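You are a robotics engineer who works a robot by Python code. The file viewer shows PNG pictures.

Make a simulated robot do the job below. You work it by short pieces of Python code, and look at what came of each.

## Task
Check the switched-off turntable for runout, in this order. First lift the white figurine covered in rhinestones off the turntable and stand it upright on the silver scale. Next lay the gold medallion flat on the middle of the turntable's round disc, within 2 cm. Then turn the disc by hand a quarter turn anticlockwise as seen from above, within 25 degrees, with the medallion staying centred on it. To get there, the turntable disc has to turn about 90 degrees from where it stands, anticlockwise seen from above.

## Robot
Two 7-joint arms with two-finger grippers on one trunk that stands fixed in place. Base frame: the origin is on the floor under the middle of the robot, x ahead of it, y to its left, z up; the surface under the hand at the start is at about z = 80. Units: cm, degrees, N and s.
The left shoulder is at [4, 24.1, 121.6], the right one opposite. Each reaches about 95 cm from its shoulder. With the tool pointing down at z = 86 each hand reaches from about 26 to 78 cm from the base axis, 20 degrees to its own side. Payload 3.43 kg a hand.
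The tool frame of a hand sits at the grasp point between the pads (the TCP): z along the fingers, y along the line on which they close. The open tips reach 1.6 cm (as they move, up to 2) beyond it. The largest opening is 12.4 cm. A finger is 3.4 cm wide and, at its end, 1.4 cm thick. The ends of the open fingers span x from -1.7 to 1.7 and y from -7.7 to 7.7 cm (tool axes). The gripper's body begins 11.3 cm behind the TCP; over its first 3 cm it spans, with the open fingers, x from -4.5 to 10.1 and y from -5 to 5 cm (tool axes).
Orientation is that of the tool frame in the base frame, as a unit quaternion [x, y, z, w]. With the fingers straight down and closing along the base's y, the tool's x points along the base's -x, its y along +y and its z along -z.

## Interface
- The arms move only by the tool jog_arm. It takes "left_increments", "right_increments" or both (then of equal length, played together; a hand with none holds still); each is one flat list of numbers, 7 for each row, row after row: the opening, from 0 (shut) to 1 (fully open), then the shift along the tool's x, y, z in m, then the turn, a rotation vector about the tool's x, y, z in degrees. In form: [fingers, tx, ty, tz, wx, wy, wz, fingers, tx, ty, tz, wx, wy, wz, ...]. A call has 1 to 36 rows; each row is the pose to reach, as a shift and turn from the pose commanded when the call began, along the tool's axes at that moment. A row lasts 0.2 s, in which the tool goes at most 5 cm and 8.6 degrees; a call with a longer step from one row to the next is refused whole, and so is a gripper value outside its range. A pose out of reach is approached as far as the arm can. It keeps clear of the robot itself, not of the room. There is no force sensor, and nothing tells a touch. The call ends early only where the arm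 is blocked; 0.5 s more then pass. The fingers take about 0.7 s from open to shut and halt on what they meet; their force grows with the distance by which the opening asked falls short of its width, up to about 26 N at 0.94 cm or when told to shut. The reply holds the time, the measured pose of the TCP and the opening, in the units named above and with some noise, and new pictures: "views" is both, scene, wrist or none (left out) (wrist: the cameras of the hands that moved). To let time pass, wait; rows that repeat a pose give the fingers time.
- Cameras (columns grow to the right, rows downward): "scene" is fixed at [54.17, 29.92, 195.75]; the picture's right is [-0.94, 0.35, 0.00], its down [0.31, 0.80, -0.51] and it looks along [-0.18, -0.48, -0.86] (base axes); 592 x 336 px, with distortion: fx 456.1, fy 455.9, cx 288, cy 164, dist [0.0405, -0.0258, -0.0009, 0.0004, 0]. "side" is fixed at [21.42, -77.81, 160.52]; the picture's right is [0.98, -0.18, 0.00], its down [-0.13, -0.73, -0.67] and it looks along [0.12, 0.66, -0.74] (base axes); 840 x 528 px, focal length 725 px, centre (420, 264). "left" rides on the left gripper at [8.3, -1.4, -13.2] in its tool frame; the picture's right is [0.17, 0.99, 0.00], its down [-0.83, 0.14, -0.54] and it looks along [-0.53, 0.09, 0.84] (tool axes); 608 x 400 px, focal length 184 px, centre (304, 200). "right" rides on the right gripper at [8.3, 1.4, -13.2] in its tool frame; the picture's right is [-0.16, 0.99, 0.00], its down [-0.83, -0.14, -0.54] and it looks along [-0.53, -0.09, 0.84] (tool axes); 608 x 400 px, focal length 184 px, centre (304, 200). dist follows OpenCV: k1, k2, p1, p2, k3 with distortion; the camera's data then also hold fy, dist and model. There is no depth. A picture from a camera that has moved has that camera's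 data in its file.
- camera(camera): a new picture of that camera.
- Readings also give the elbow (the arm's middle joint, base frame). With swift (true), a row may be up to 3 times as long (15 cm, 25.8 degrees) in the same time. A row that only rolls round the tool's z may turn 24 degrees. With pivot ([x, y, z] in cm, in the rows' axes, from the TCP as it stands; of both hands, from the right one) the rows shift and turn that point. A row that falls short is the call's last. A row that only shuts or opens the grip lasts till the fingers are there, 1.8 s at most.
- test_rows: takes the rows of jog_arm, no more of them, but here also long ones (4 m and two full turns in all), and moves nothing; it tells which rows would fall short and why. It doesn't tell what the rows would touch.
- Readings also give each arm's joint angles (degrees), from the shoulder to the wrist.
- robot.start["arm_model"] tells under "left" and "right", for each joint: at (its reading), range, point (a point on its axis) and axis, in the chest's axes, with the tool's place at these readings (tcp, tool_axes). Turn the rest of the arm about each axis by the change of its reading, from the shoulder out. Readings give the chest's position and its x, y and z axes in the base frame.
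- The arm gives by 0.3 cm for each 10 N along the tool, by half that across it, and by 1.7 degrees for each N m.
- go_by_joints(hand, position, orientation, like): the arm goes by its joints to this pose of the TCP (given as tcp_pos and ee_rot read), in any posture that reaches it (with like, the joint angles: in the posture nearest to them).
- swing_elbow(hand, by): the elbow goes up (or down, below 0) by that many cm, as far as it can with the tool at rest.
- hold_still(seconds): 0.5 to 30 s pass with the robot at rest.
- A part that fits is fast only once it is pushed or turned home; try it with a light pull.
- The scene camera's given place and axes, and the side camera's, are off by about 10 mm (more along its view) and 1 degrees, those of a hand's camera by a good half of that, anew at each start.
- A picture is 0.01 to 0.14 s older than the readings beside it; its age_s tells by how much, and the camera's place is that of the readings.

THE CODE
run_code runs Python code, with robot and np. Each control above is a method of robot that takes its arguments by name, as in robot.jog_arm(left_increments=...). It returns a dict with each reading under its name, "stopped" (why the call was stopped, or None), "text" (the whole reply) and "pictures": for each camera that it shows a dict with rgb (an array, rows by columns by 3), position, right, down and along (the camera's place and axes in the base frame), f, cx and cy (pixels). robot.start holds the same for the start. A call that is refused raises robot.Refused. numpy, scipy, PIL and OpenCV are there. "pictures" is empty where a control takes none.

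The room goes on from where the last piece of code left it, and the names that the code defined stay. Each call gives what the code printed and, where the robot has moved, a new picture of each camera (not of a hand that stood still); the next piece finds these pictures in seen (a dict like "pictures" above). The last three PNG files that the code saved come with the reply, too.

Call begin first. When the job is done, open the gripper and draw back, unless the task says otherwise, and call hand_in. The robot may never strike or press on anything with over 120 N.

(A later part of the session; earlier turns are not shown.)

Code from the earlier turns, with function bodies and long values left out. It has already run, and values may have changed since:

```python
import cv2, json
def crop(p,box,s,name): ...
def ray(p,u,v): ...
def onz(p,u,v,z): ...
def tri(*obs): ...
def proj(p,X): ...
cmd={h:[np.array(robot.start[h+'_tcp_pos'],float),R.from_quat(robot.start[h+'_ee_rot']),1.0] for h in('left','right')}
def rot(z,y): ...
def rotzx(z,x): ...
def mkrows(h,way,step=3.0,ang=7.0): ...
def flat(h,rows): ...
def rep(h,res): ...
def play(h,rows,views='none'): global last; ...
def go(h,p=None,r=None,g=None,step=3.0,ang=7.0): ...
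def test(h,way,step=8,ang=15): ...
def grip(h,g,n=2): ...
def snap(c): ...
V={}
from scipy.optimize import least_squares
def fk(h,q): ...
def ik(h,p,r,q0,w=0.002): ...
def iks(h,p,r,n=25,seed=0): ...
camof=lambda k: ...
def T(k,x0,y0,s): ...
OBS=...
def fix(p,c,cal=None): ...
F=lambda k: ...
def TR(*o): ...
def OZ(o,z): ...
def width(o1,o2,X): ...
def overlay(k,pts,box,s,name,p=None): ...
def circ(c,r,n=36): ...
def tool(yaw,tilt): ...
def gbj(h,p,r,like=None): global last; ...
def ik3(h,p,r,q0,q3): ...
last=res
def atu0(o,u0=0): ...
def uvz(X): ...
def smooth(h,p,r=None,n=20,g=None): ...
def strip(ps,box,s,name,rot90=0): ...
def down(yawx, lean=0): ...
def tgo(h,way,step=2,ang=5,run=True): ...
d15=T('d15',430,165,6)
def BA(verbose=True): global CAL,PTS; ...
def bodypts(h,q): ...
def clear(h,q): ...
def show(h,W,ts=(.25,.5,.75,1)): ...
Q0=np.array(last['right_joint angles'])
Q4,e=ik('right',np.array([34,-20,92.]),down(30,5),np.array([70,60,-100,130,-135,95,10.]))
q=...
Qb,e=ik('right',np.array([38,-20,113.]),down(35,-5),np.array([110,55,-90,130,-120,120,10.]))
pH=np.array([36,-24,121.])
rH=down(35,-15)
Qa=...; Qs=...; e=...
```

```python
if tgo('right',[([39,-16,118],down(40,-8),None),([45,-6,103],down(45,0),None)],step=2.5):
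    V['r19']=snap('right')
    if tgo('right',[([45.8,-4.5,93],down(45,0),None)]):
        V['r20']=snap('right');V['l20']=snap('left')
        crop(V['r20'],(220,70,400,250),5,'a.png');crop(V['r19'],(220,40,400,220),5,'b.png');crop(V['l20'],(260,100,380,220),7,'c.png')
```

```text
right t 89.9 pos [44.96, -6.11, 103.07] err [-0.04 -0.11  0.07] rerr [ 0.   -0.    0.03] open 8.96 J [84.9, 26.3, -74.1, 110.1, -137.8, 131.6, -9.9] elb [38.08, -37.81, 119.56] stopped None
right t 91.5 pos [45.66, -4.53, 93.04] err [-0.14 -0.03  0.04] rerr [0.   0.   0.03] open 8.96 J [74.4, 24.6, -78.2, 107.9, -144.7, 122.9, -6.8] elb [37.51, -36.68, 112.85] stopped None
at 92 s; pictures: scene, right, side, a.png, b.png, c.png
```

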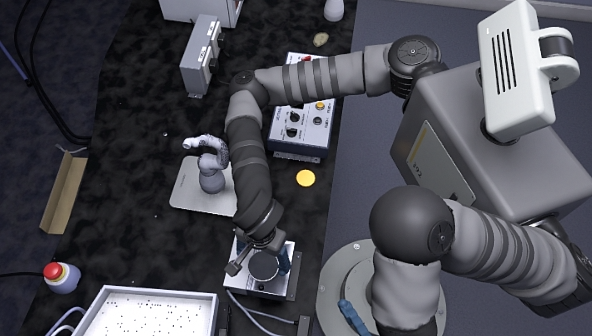

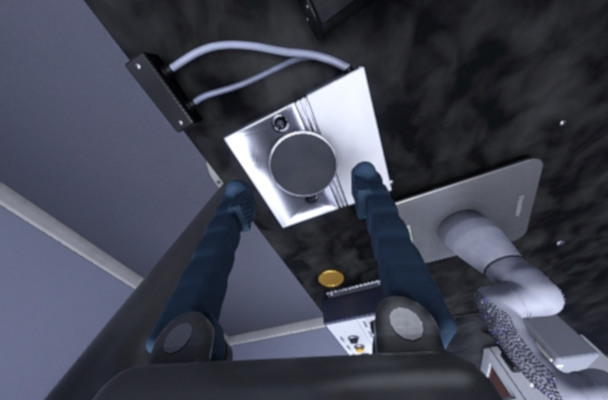

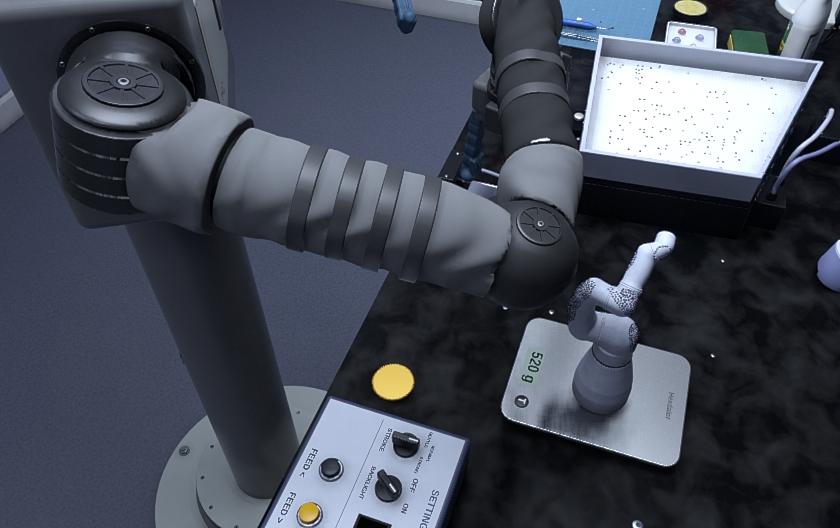

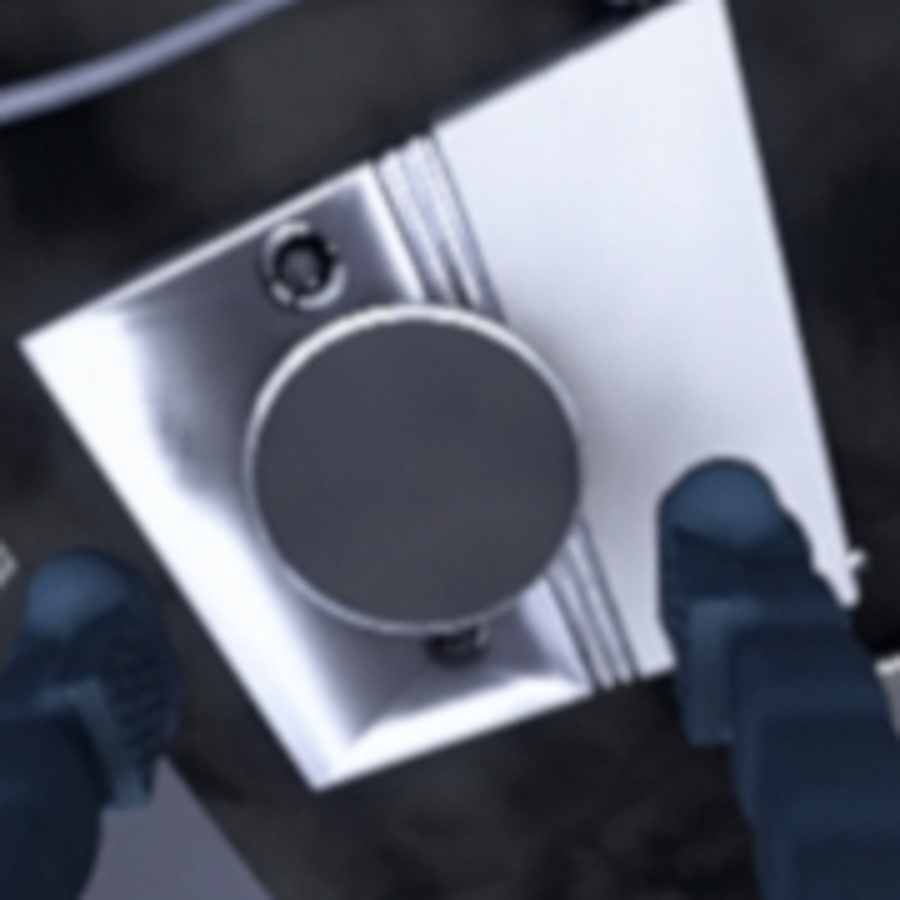

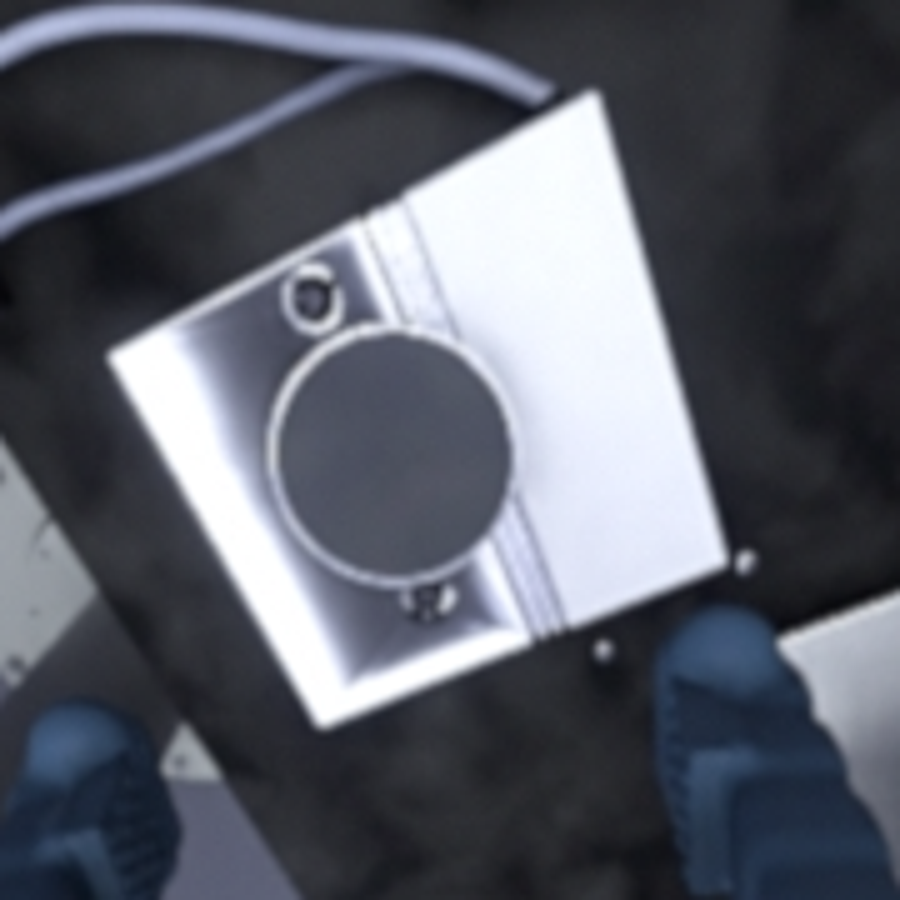

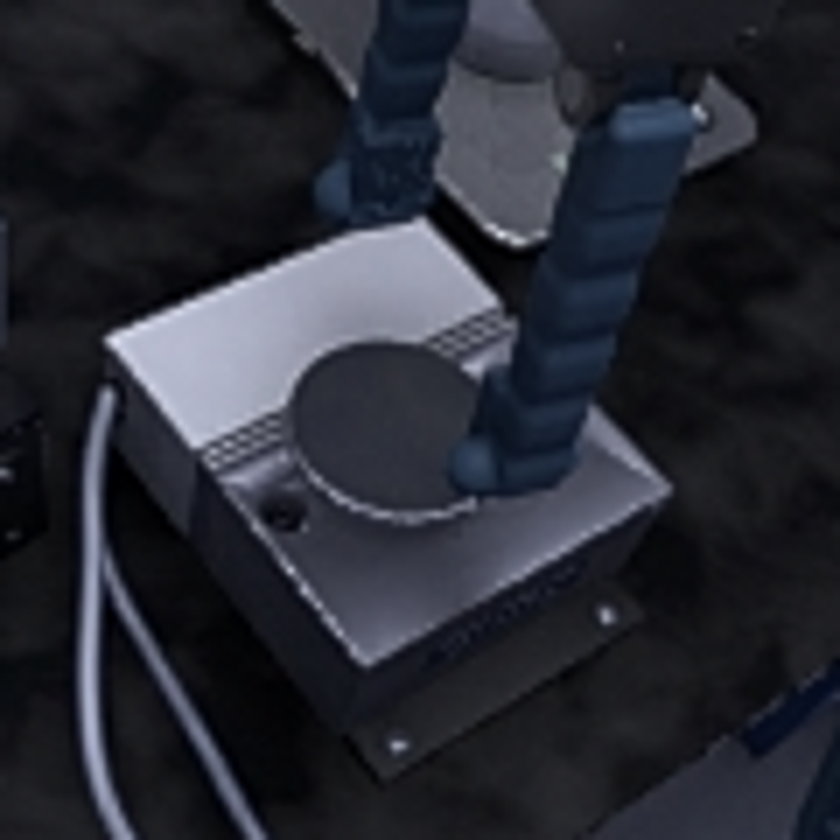

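```python
res=robot.swing_elbow(hand='right',by=14);last=res;rep('right',res)
r20=T('r20',220,70,5);r19=T('r19',220,40,5);l20=T('l20',260,100,7)
OBS['A']+=[r20(319,792),r19(321,731),l20(673,487)];OBS['B']+=[r20(17,342),r19(105,355),l20(366,667)];OBS['C']+=[r19(597,88),l20(105,340)];OBS['Dd']+=[r19(729,565)]
OBS['b1']+=[r19(603,650)];OBS['b2']+=[r19(745,560)]
OBS['cb1']+=[('r20',138.7,66.7)];OBS['cb2']+=[('r20',181.3,123.2)];OBS['med']+=[('r20',331,278.5)]
BA()
E=[r20(253,470),r20(420,320),r20(579,470),r20(415,623),r20(300,365),r20(535,368),r20(300,575),r20(535,578),
   r19(277,455),r19(393,335),r19(511,455),r19(395,577),
   d15(293,272),d15(440,177),d15(594,288),d15(445,384),
   l20(293,425),l20(380,341),l20(410,512),l20(320,480)]
def fitc(E,x0):
    def f(x): return [np.linalg.norm(OZ(o,x[2])[:2]-x[:2])-x[3] for o in E]
    s=least_squares(f,x0);return s.x,s.fun
DC,r_=fitc(E,[45.8,-4.5,86.7,3.4]);print(DC,r_)
overlay('d15',circ(DC[:3],DC[3]+.2)+circ(DC[:3]-[0,0,.5],DC[3]+.2)+circ(DC[:3]-[0,0,1],DC[3]+.2),(465,180,540,250),12,'a.png')
crop(V['l0'],(0,100,70,170),12,'b.png');crop(V['l15'],(285,135,350,190),14,'c.png')
```

```text
right t 92.9 pos [45.68, -4.54, 93.05] err [-0.12 -0.04  0.05] rerr [-0.06 -0.15  0.03] open 8.96 J [99.7, 23.4, -108.0, 108.0, -111.6, 88.0, 11.8] elb [38.51, -35.84, 126.5] stopped None
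{'S': array([ 0.24, -0.46, -0.39, -0.35,  0.36, -0.99]), 'D': array([-0.42,  0.46, -1.55, -0.08, -0.45,  0.32]), 'r': array([ 0.43,  0.13, -0.07, -0.07, -0.25, -0.8 ]), 'l': array([-0.34, -0.82,  0.77, -0.01, -0.05,  0.38])} [-0.51 -0.96  0.15  0.44 -1.21 -1.3   0.92]
A [36.5  -8.02 85.98] [0.66 0.34 0.66 0.31 0.62 0.09 0.63 0.03 0.47]
B [43.31  4.09 85.94] [0.31 1.   0.96 0.57 0.26 0.27 1.01 0.7 ]
C [56.84 -3.52 85.83] [0.69 0.11 0.85 1.   0.31 0.42 0.48 0.26]
Dd [ 49.92 -15.66  85.94] [0.47 0.9  0.49 0.19]
Db [ 49.89 -15.6   80.57] [0.21 0.31 0.6  0.1 ]
sc1 [36.21 -5.85 80.6 ] [0.5  0.49 0.08 0.53 0.6 ]
sc2 [41.3   3.18 80.69] [0.28 0.12 0.17]
cb1 [43.39 15.02 82.41] [0.71 0.58 0.23 0.23 0.37]
cb2 [40.38  9.69 82.48] [0.49 0.85 0.33 0.27 0.56 0.38]
med [ 25.89 -26.87  80.63] [0.3  0.03 0.64 0.46 0.46 0.65 0.19]
T [ 41.28 -33.48  81.78] [0.3  0.41 0.31 0.59 1.57 0.46 0.32]
b1 [ 43.65 -16.93  79.76] [0.19 0.38 0.27 0.41 0.65 0.37 0.54 0.38]
b2 [ 49.93 -18.98  79.79] [0.23 0.63 0.11 0.42 0.8  0.44 0.63]
b3 [ 50.26 -50.4   79.95] [0.22 0.89 0.41 0.99 1.32 0.95]
b4 [ 78.42 -14.08  79.56] [0.18 0.28]
b5 [ 69.12 -30.18  79.71] [0.29 0.5  0.46]
cs1 [ 30.99 -37.3   80.6 ] [0.26 0.49 0.81 0.16]
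cs2 [ 20.67 -31.6   80.22] [0.73 0.48 0.3  0.59 0.37]
h1 [ 46.03 -13.26  82.84] [0.05 0.27 0.45]
h2 [ 48.92 -14.86  82.77] [0.46 0.38 0.82]
[46.11 -4.63 86.91  3.63] [ 0.08 -0.08 -0.09 -0.02 -0.   -0.1   0.02 -0.03 -0.03  0.02 -0.01 -0.13
  0.06  0.01  0.08  0.11 -0.    0.13 -0.09  0.08]
at 93 s; pictures: scene, side, a.png, b.png, c.png
```

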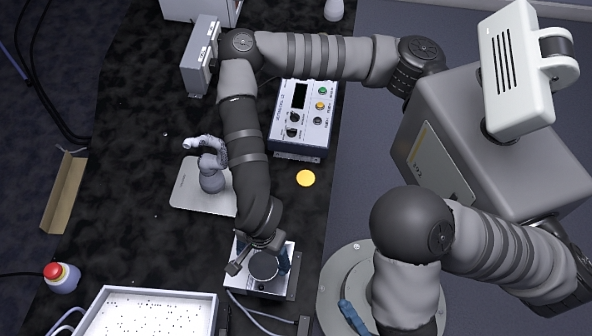

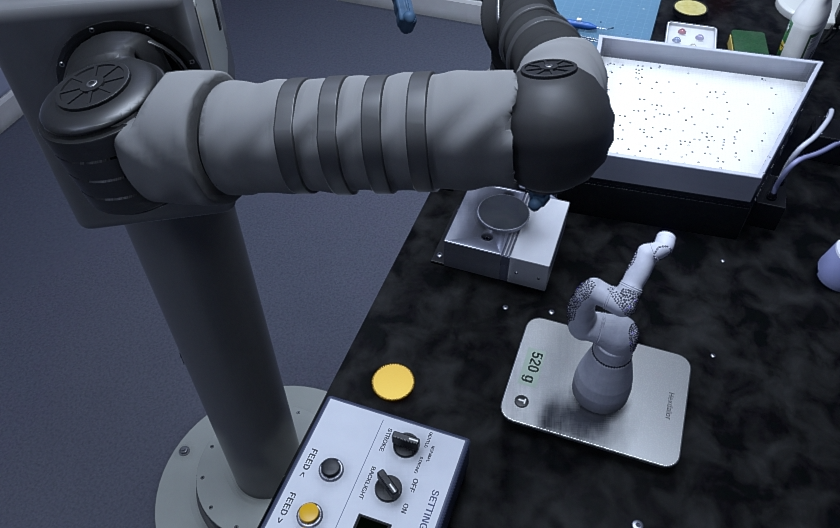

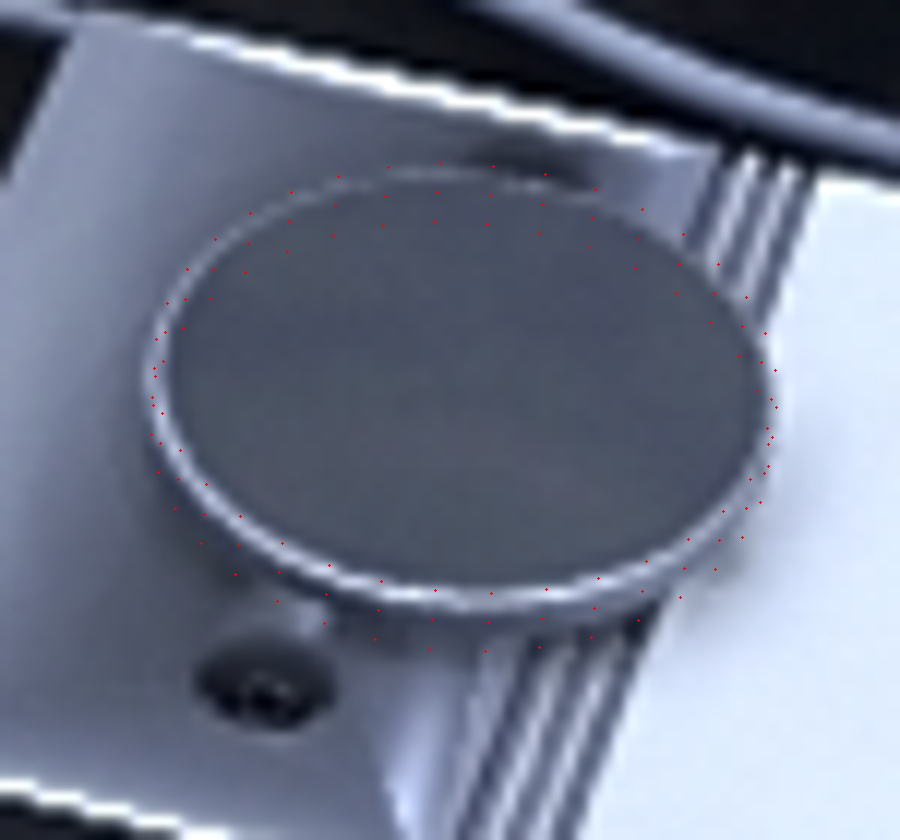

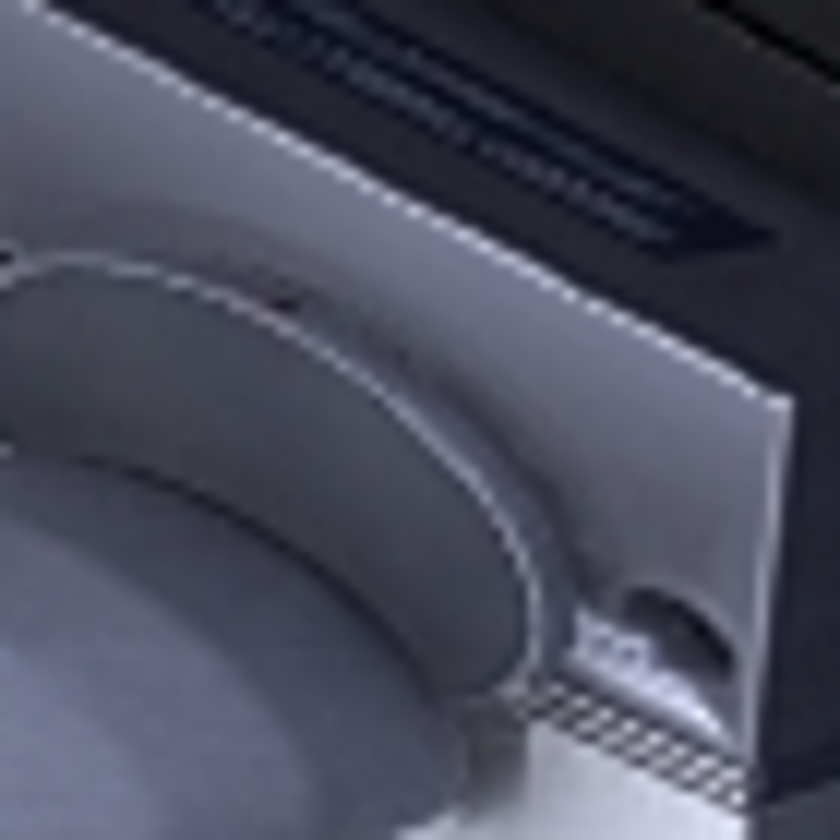

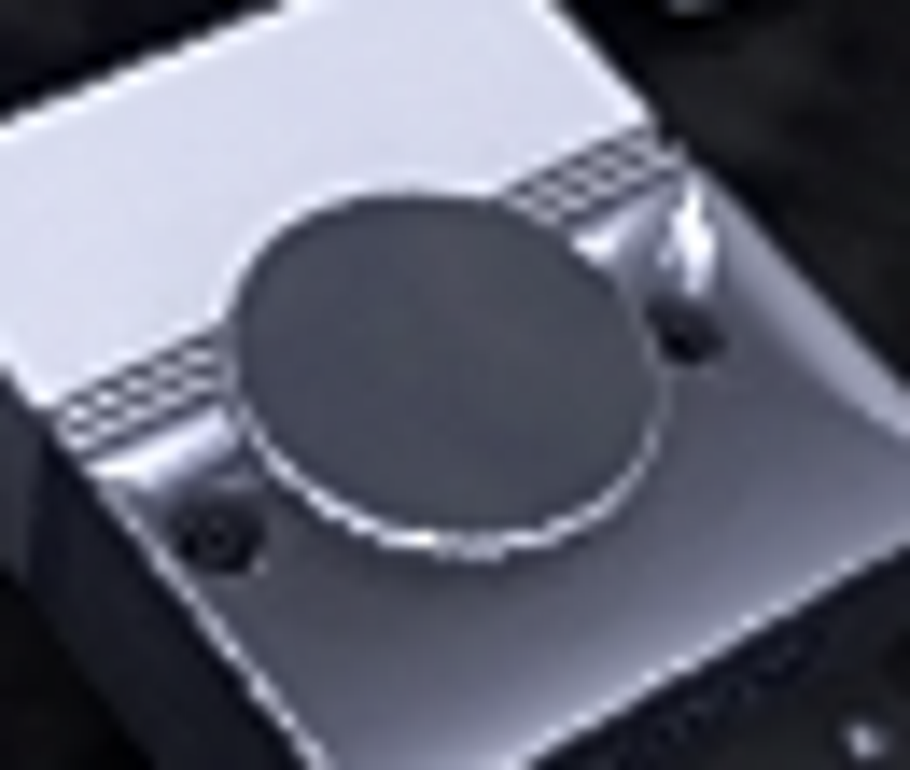

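```python
print(OZ(('l0',285/12,100+303/12),86.5)-DC[:3])
M=np.array([25.89,-26.87,81.9]);hM=np.array([np.cos(np.radians(30)),np.sin(np.radians(30)),0])
rM=down(30,9)
way=[([42,-10,94],down(40,4),0.66),([33,-21,90],down(30,10),None),(M+2*hM+[0,0,3.5],down(30,11),None)]
if tgo('right',way+[(M+[0,0,1.2],down(30,10),None),(M,rM,None)],run=False):
    tgo('right',way)
    V['r21']=snap('right');V['d21']=snap('side')
    crop(V['r21'],(220,110,400,290),5,'a.png');crop(V['d21'],(340,310,470,430),7,'b.png')
```

```text
[-3.49  2.   -0.41]
ok
right t 96.8 pos [27.58, -25.95, 85.44] err [-0.04 -0.08  0.04] rerr [-0.06  0.16  0.05] open 8.17 J [98.0, 57.6, -125.7, 139.5, -126.9, 89.2, 25.2] elb [25.81, -53.81, 122.74] stopped None
at 97 s; pictures: scene, right, side, a.png, b.png
```

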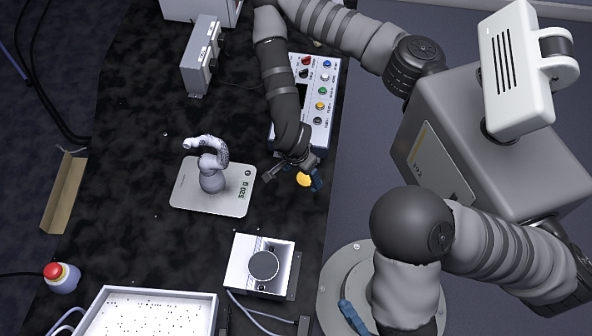

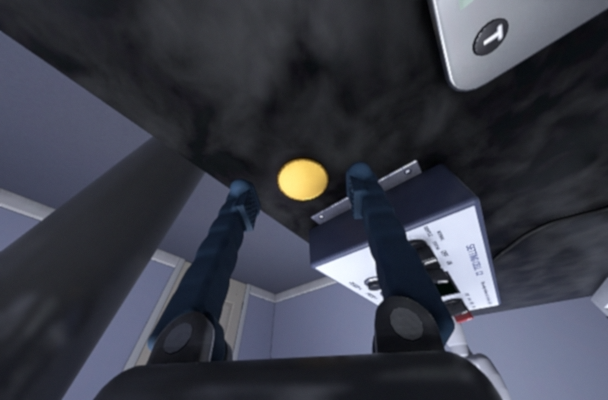

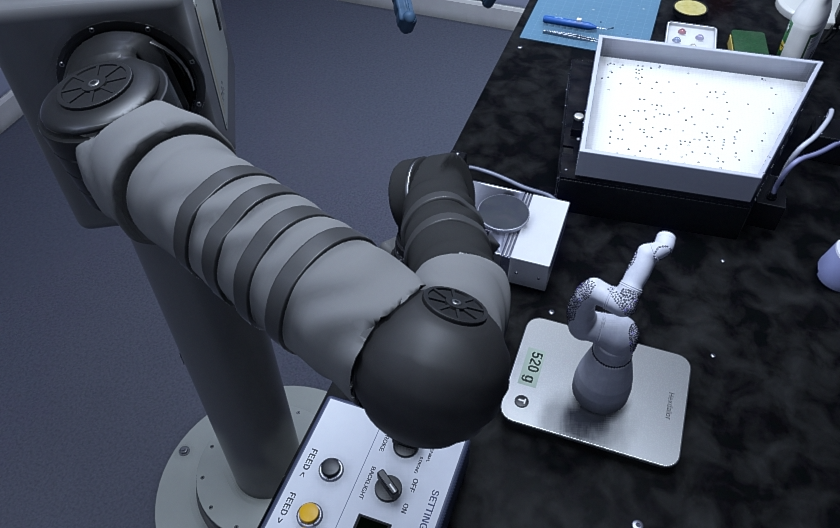

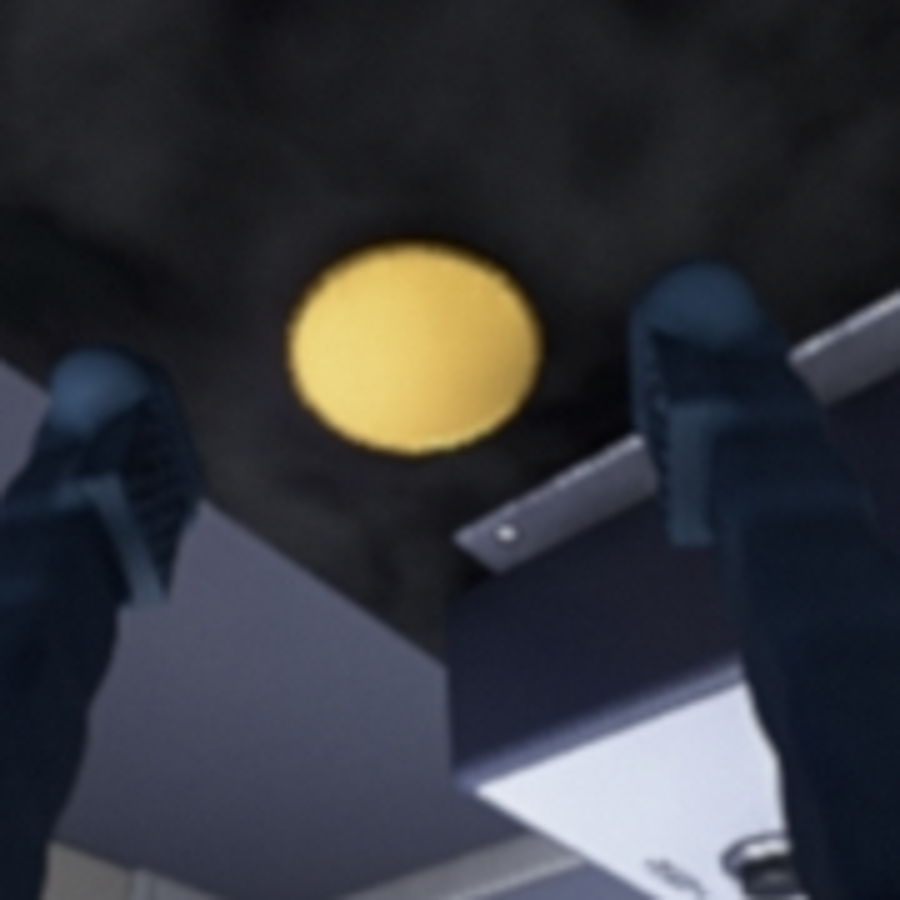

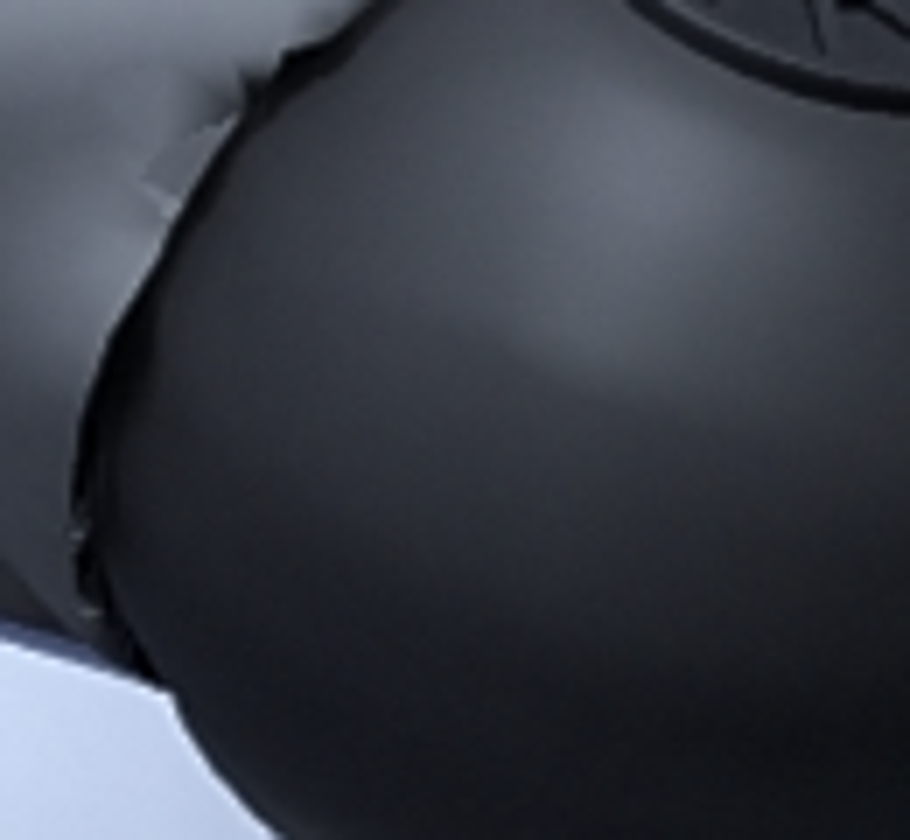

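```python
r21=T('r21',220,110,5)
ee=[OZ(o,80.4) for o in(r21(289,348),r21(541,348),r21(415,243),r21(415,453))];print(ee,np.mean(ee,0))
def goldfit(p,z,box=None):
    im=np.asarray(p['rgb']).astype(float);m=((im[...,0]-im[...,2])>35)&(im[...,0]>70)&(im[...,1]>0.6*im[...,0])
    if box is not None:
        mm=np.zeros_like(m);mm[box[1]:box[3],box[0]:box[2]]=True;m&=mm
    cs,_=cv2.findContours(m.astype(np.uint8),cv2.RETR_EXTERNAL,cv2.CHAIN_APPROX_NONE);c=max(cs,key=cv2.contourArea)[:,0,:]+0.5
    X=np.array([onz(p,u,v,z)[:2] for u,v in c])
    s=least_squares(lambda x:np.linalg.norm(X-x[:2],axis=1)-x[2],np.r_[X.mean(0),2.6],loss='soft_l1',f_scale=.05)
    return s.x,np.std(s.fun)
for k,bx in(('r21',(260,140,350,220)),('r18',(270,160,350,220)),('r17',(240,170,300,230)),('D',(360,350,430,410)),('S',(290,165,320,195)),('l1',(380,140,415,165))):print(k,goldfit(F(k),80.35,bx))
MG=np.array([25.89,-26.87,0])+0.2*hM
grip('right',0.58,2)
tgo('right',[(MG+0.5*hM+[0,0,83.6],down(30,10),None),(MG+[0,0,82.6],rM,None)],step=0.7)
V['r22']=snap('right');V['l22']=snap('left')
crop(V['r22'],(220,110,400,290),5,'a.png');crop(V['l22'],(360,100,440,180),11,'b.png')
```

```text
[array([ 24.95, -24.27,  80.4 ]), array([ 26.91, -29.56,  80.4 ]), array([ 28.43, -25.95,  80.4 ]), array([ 22.88, -28.07,  80.4 ])] [ 25.79 -26.96  80.4 ]
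r21 (array([ 25.57, -26.99,   2.89]), np.float64(0.05006599174287919))
r18 (array([ 25.56, -26.88,   2.94]), np.float64(0.07409471394703346))
r17 (array([ 25.77, -26.92,   2.92]), np.float64(0.07177361661570424))
D (array([ 25.87, -26.68,   2.77]), np.float64(0.04504729486737987))
S (array([ 25.84, -27.06,   2.73]), np.float64(0.09221269936147779))
l1 (array([ 25.76, -27.4 ,   2.68]), np.float64(0.15540305523918688))
right t 97.5 pos [27.58, -25.96, 85.44] err [-0.04 -0.09  0.04] rerr [-0.06  0.16  0.05] open 7.19 J [98.0, 57.6, -125.7, 139.5, -127.0, 89.2, 25.2] elb [25.81, -53.81, 122.74] stopped None
right t 99.1 pos [26.01, -26.79, 82.56] err [-0.05 -0.02 -0.04] rerr [-0.11  0.11 -0.  ] open 7.19 J [94.0, 59.9, -128.5, 141.1, -134.6, 86.2, 28.3] elb [24.93, -54.68, 120.86] stopped None
at 99 s; pictures: scene, right, side, a.png, b.png
```

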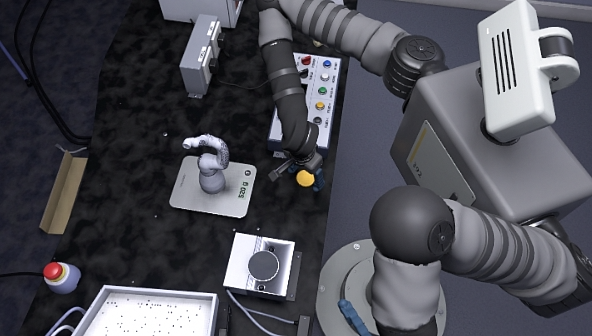

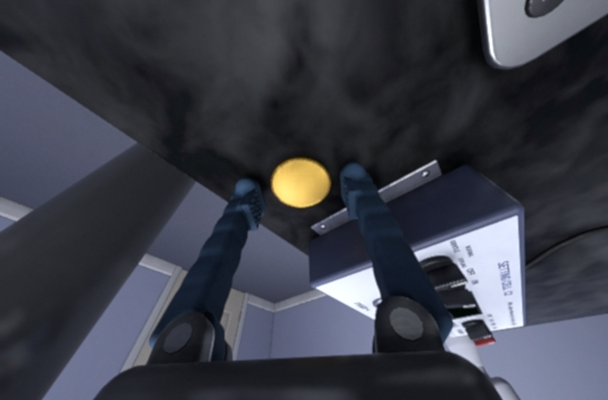

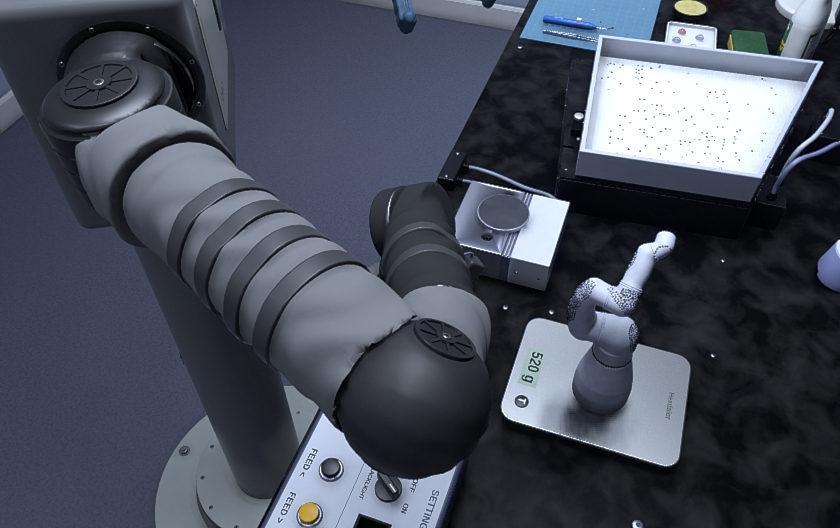

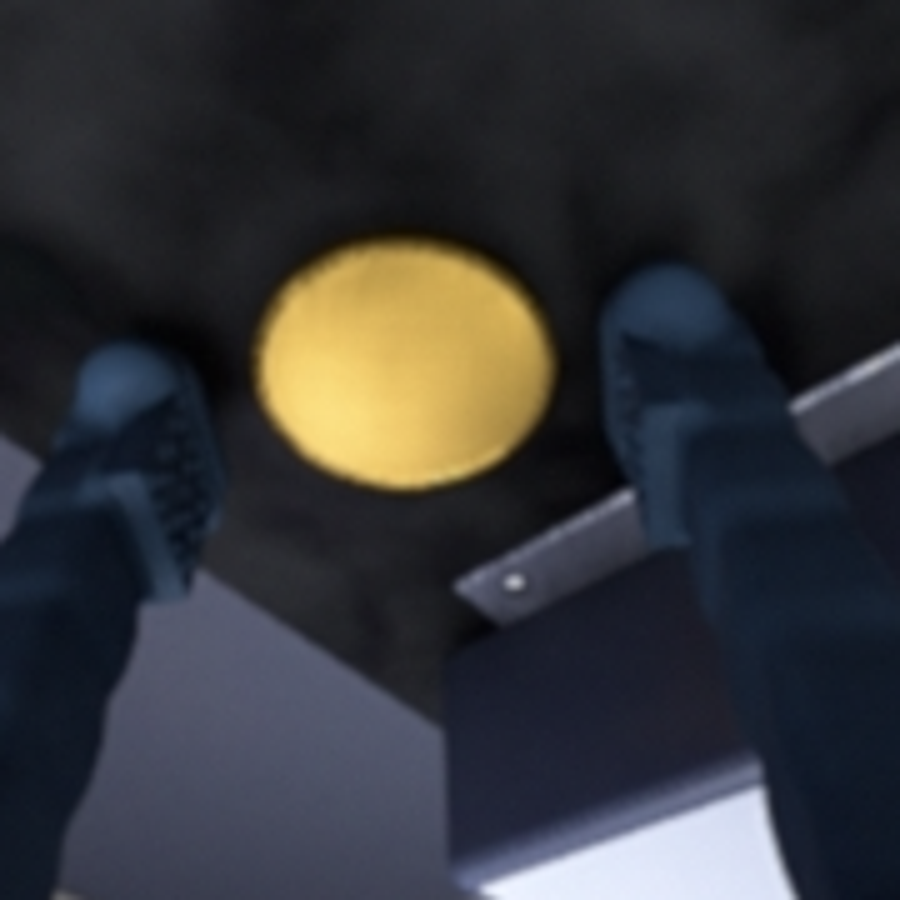

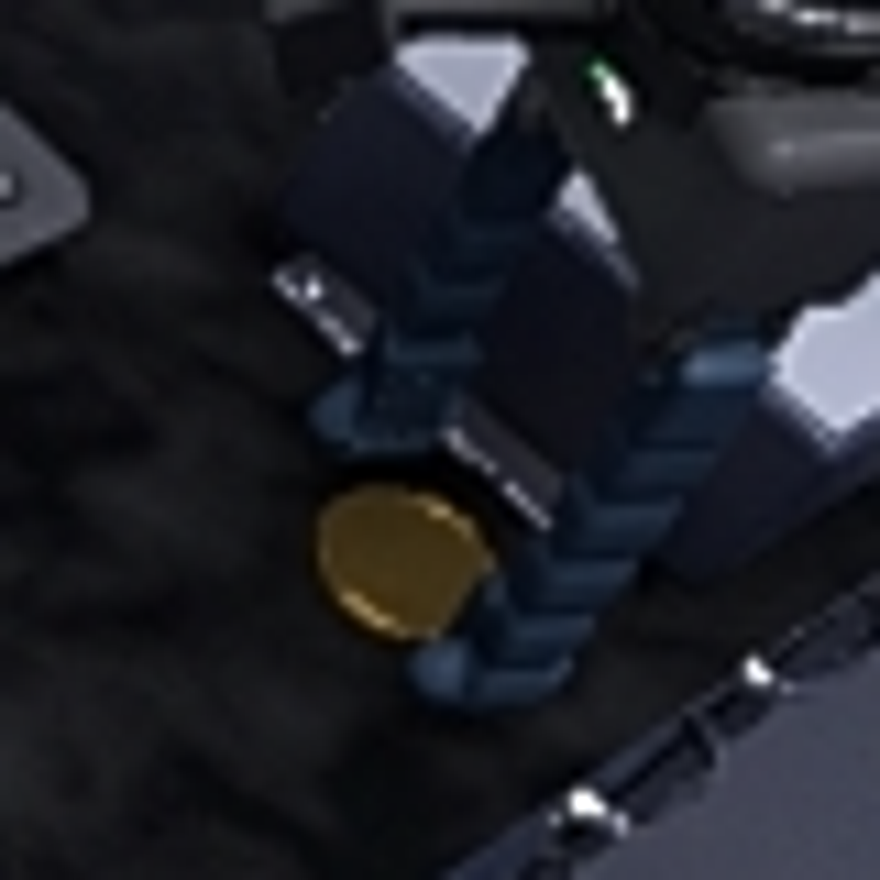

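```python
def cen(p,box):
    im=np.asarray(p['rgb']).astype(float)[box[1]:box[3],box[0]:box[2]];w=np.clip((im[...,0]-im[...,2]-15)/40,0,1)
    yy,xx=np.mgrid[:w.shape[0],:w.shape[1]];return np.array([(w*xx).sum()/w.sum()+box[0],(w*yy).sum()/w.sum()+box[1],np.sqrt(w.sum())])
bx=(255,140,350,230)
print(cen(snap('right'),bx))
for z in(82.4,82.25,82.1,81.95,81.8):
    res=play('right',[(MG+[0,0,z],rM,0.58)]*2);c=cen(snap('right'),bx);print(z,c)
    if res['right_tcp_pos'][2]-z>0.28:break
```

```text
[300.2  182.27  49.35]
right t 99.7 pos [26.02, -26.77, 82.39] err [-0.04  0.   -0.01] rerr [-0.12  0.11 -0.11] open 7.19 J [93.7, 59.9, -128.5, 140.7, -134.7, 86.0, 28.3] elb [24.74, -54.6, 120.72] stopped None
82.4 [299.66 183.74  49.41]
right t 100.2 pos [25.95, -26.75, 82.26] err [-0.11  0.02  0.01] rerr [-0.12  0.11 -0.11] open 7.19 J [93.3, 59.7, -128.6, 140.7, -135.1, 85.9, 28.6] elb [24.66, -54.89, 120.94] stopped None
82.25 [300.07 184.61  49.94]
right t 100.6 pos [26.09, -26.73, 82.21] err [0.03 0.04 0.11] rerr [-0.12  0.11 -0.11] open 7.19 J [93.2, 59.7, -128.6, 140.5, -135.0, 85.8, 28.4] elb [24.66, -54.89, 120.94] stopped None
82.1 [299.51 185.92  50.25]
right t 101.2 pos [26.09, -26.72, 82.2] err [0.03 0.05 0.25] rerr [-0.    0.14 -0.01] open 7.19 J [93.2, 59.8, -128.6, 140.5, -135.0, 85.7, 28.3] elb [24.62, -54.46, 121.02] stopped None
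81.95 [299.51 186.01  50.02]
right t 101.6 pos [26.08, -26.73, 82.19] err [0.02 0.04 0.39] rerr [ 0.03  0.03 -0.01] open 7.19 J [93.2, 59.8, -128.6, 140.5, -135.1, 85.7, 28.4] elb [24.62, -54.46, 121.02] stopped None
81.8 [299.5  186.09  50.02]
at 102 s; pictures: scene, right, side
```

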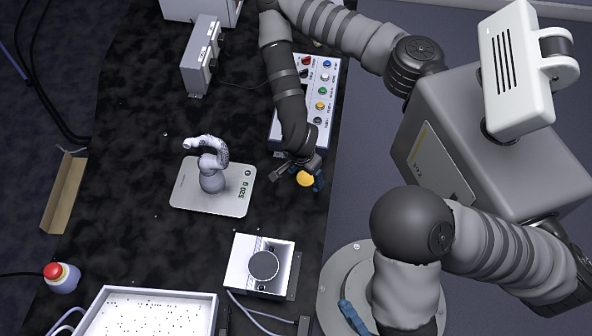

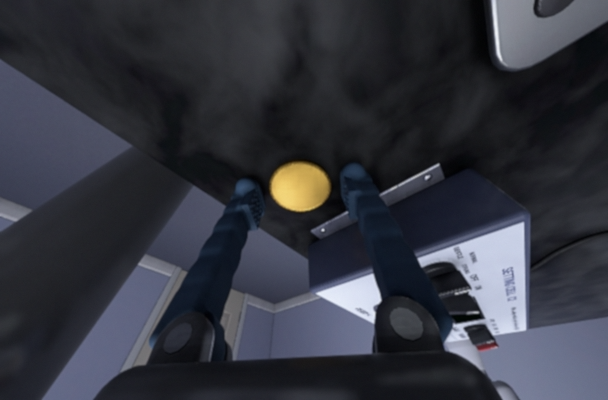

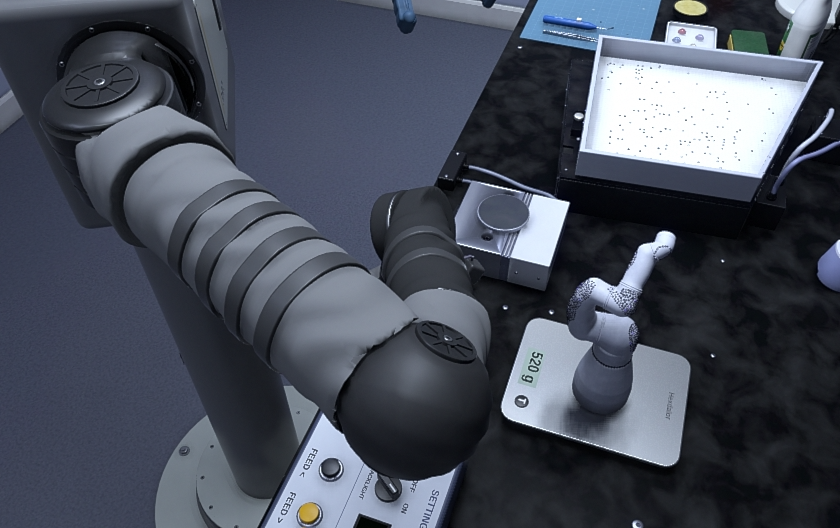

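```python
play('right',[(MG+[0,0,82.27],rM,0.58)]*2)
V['r23']=snap('right');g,_=goldfit(F('r23'),80.35,bx);print(g, rM.inv().apply(np.r_[g[:2],80.35]-last['right_tcp_pos']))
p_,r_=cmd['right'][:2]
play('right',[(p_,r_,g) for g in(0.54,0.5,0.47,0.44,0.41,0.38,0.35,0.35,0.35)])
V['r24']=snap('right');V['l24']=snap('left');print(cen(V['r24'],bx))
crop(V['r24'],(240,130,360,250),7,'a.png');crop(V['l24'],(360,100,440,180),11,'b.png')
```

```text
right t 102.5 pos [26.01, -26.89, 82.24] err [-0.05 -0.12 -0.03] rerr [-0.12  0.11 -0.11] open 7.19 J [93.3, 60.0, -128.6, 140.8, -135.1, 86.0, 28.4] elb [24.59, -54.65, 120.92] stopped None
[ 25.62 -26.93   2.9 ] [-0.06 -0.16  1.92]
right t 104.8 pos [26.02, -26.88, 82.24] err [-0.04 -0.11 -0.03] rerr [-0.12  0.11 -0.11] open 5.36 J [93.3, 60.0, -128.5, 140.8, -135.1, 86.0, 28.4] elb [24.59, -54.65, 120.92] stopped None
[299.85 184.2   49.77]
at 105 s; pictures: scene, right, side, a.png, b.png
```

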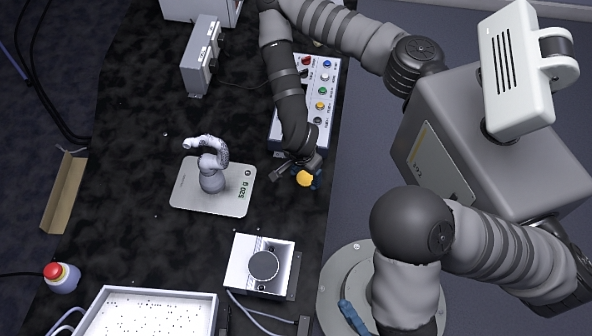

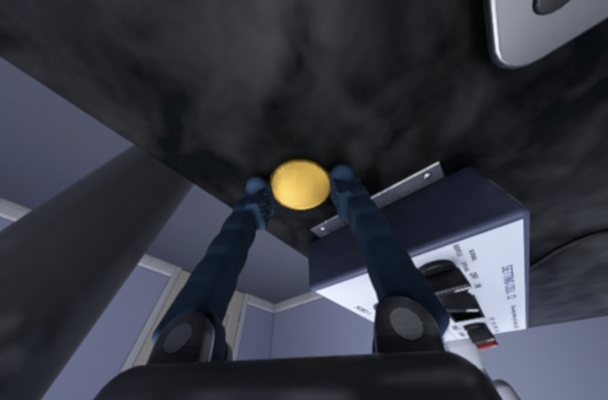

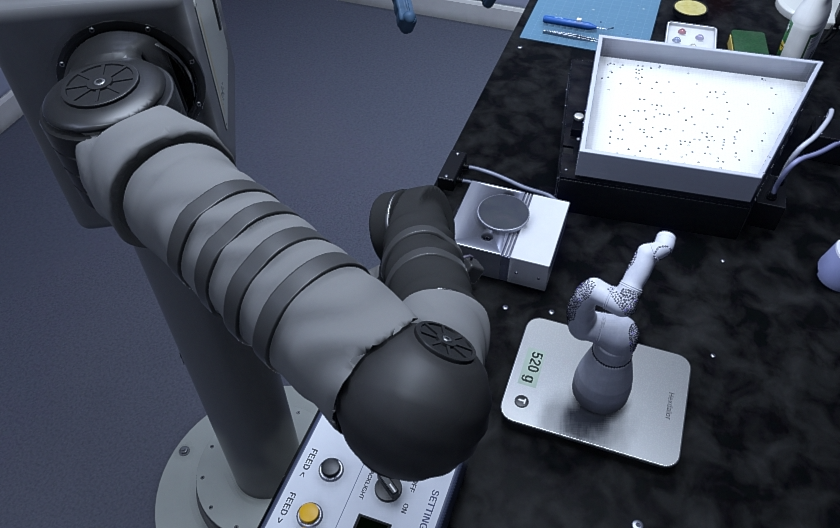

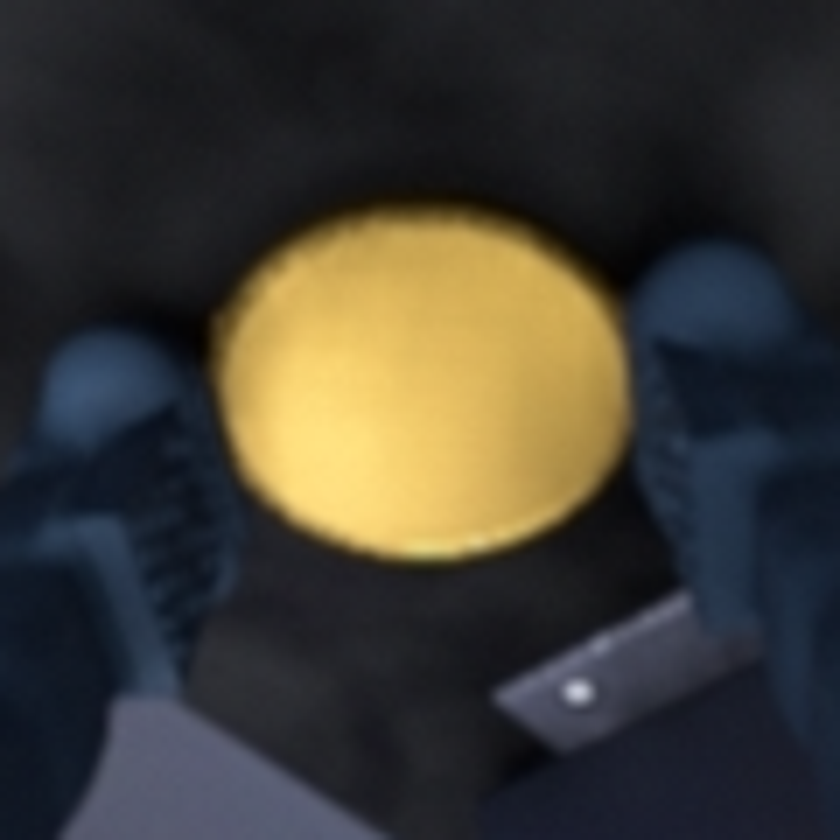

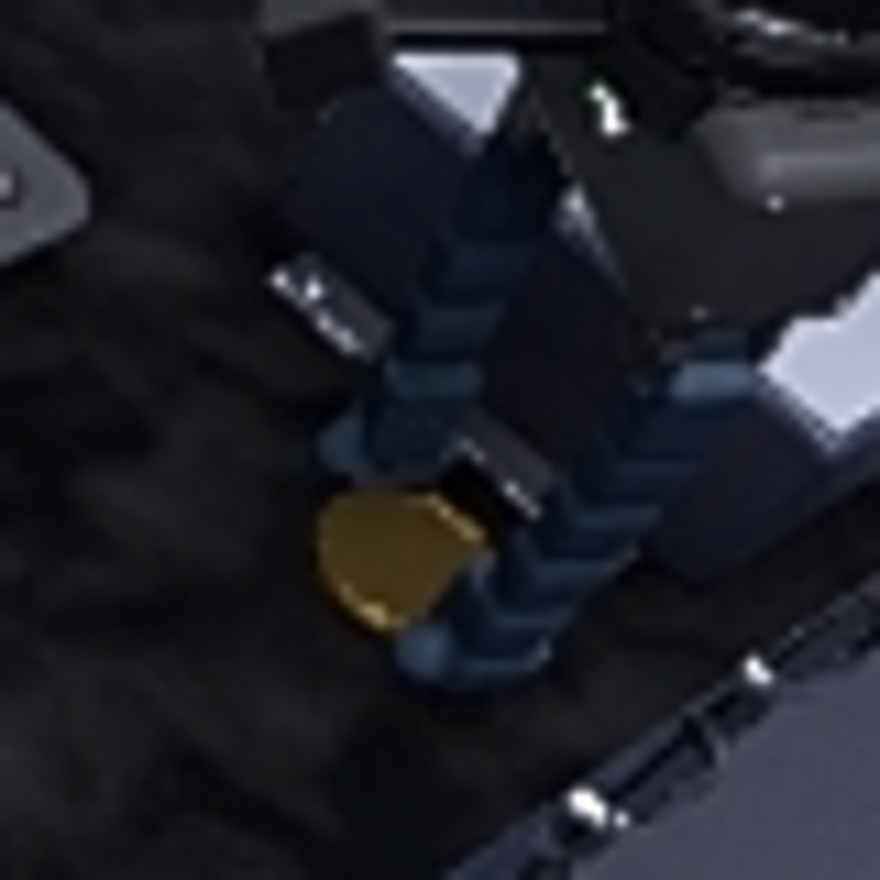

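```python
go('right',MG+[0,0,82.7],step=0.15);V['r25']=snap('right');c=cen(V['r25'],bx);print(c)
if abs(c[1]-184.2)<2:
    go('right',MG+1.0*hM+[0,0,83.8],step=0.4);V['r26']=snap('right');print(cen(V['r26'],bx))
strip([V['r24'],V['r25'],snap('right')],(250,140,350,230),4,'a.png');crop(snap('left'),(360,100,440,180),11,'b.png')
```

```text
right t 105.8 pos [26.04, -26.85, 82.56] err [-0.02 -0.08 -0.14] rerr [-0.12  0.11 -0.11] open 5.36 J [93.8, 60.2, -128.3, 141.1, -134.7, 86.4, 28.1] elb [24.24, -54.83, 120.93] stopped None
[299.82 184.15  49.79]
right t 106.9 pos [26.93, -26.3, 83.96] err [ 0.   -0.03  0.16] rerr [-0.12  0.11 -0.11] open 5.36 J [95.4, 59.4, -126.7, 140.7, -132.1, 87.5, 27.1] elb [24.89, -54.43, 121.61] stopped None
[299.83 184.16  49.73]
at 107 s; pictures: scene, right, side, a.png, b.png
```

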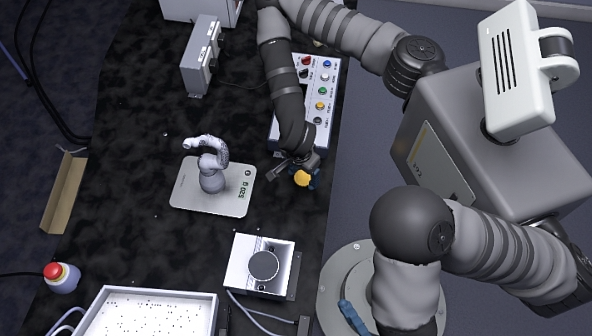

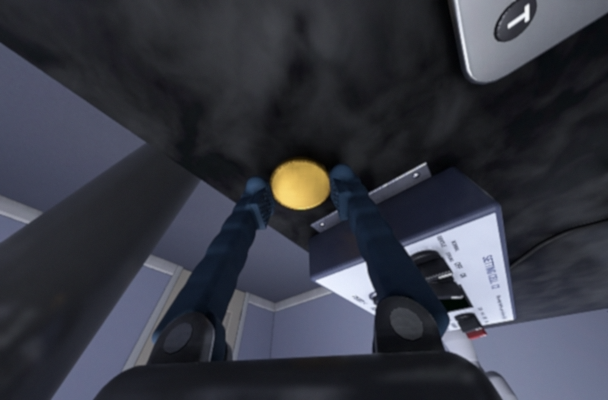

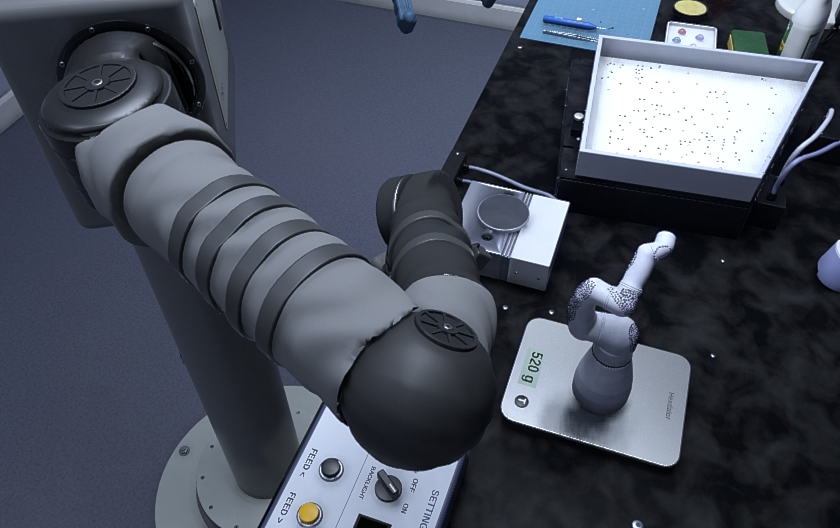

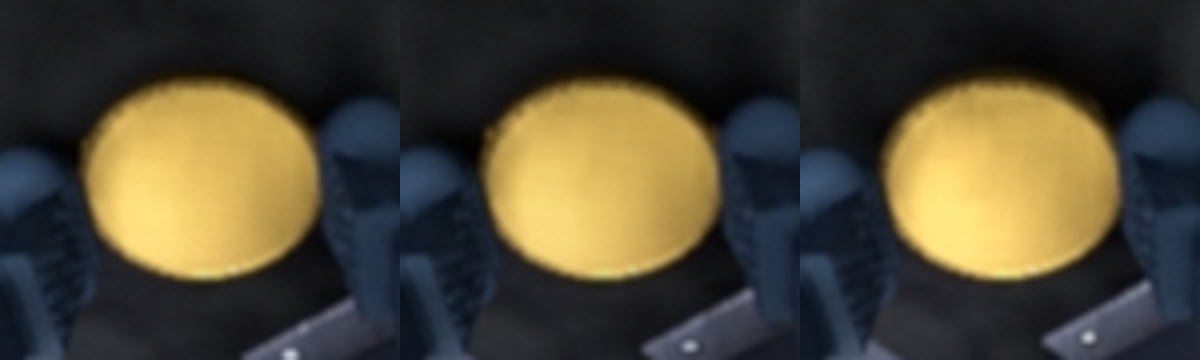

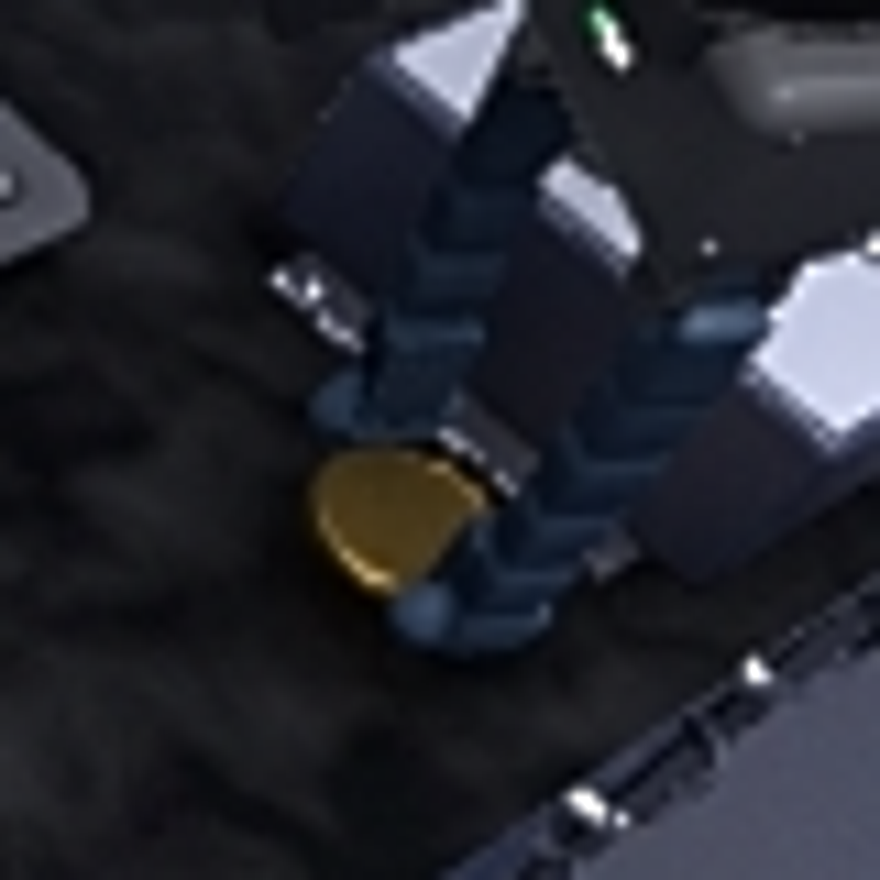

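```python
DP=np.array([DC[0],DC[1],0])+0.3*hM
way=[([30.5,-23,88],rM,None),([35,-18,92],rM,None),(DP+[0,0,92],rM,None),(DP+[0,0,90.6],rM,None)]
tgo('right',way,step=1.3)
V['r27']=snap('right');V['l27']=snap('left');V['d27']=snap('side');V['s27']=snap('scene');print(cen(V['r27'],bx))
crop(V['r27'],(230,120,370,260),6,'a.png');crop(V['l27'],(280,120,360,200),11,'b.png');crop(V['d27'],(455,160,555,260),9,'c.png')
```

```text
right t 113.0 pos [46.16, -4.44, 90.63] err [-0.21  0.04  0.03] rerr [ 0.03  0.03 -0.01] open 5.36 J [96.2, 18.5, -108.6, 97.4, -107.7, 94.3, 17.4] elb [39.61, -32.96, 124.5] stopped None
[300.24 182.83  49.64]
at 113 s; pictures: scene, right, side, a.png, b.png, c.png
```

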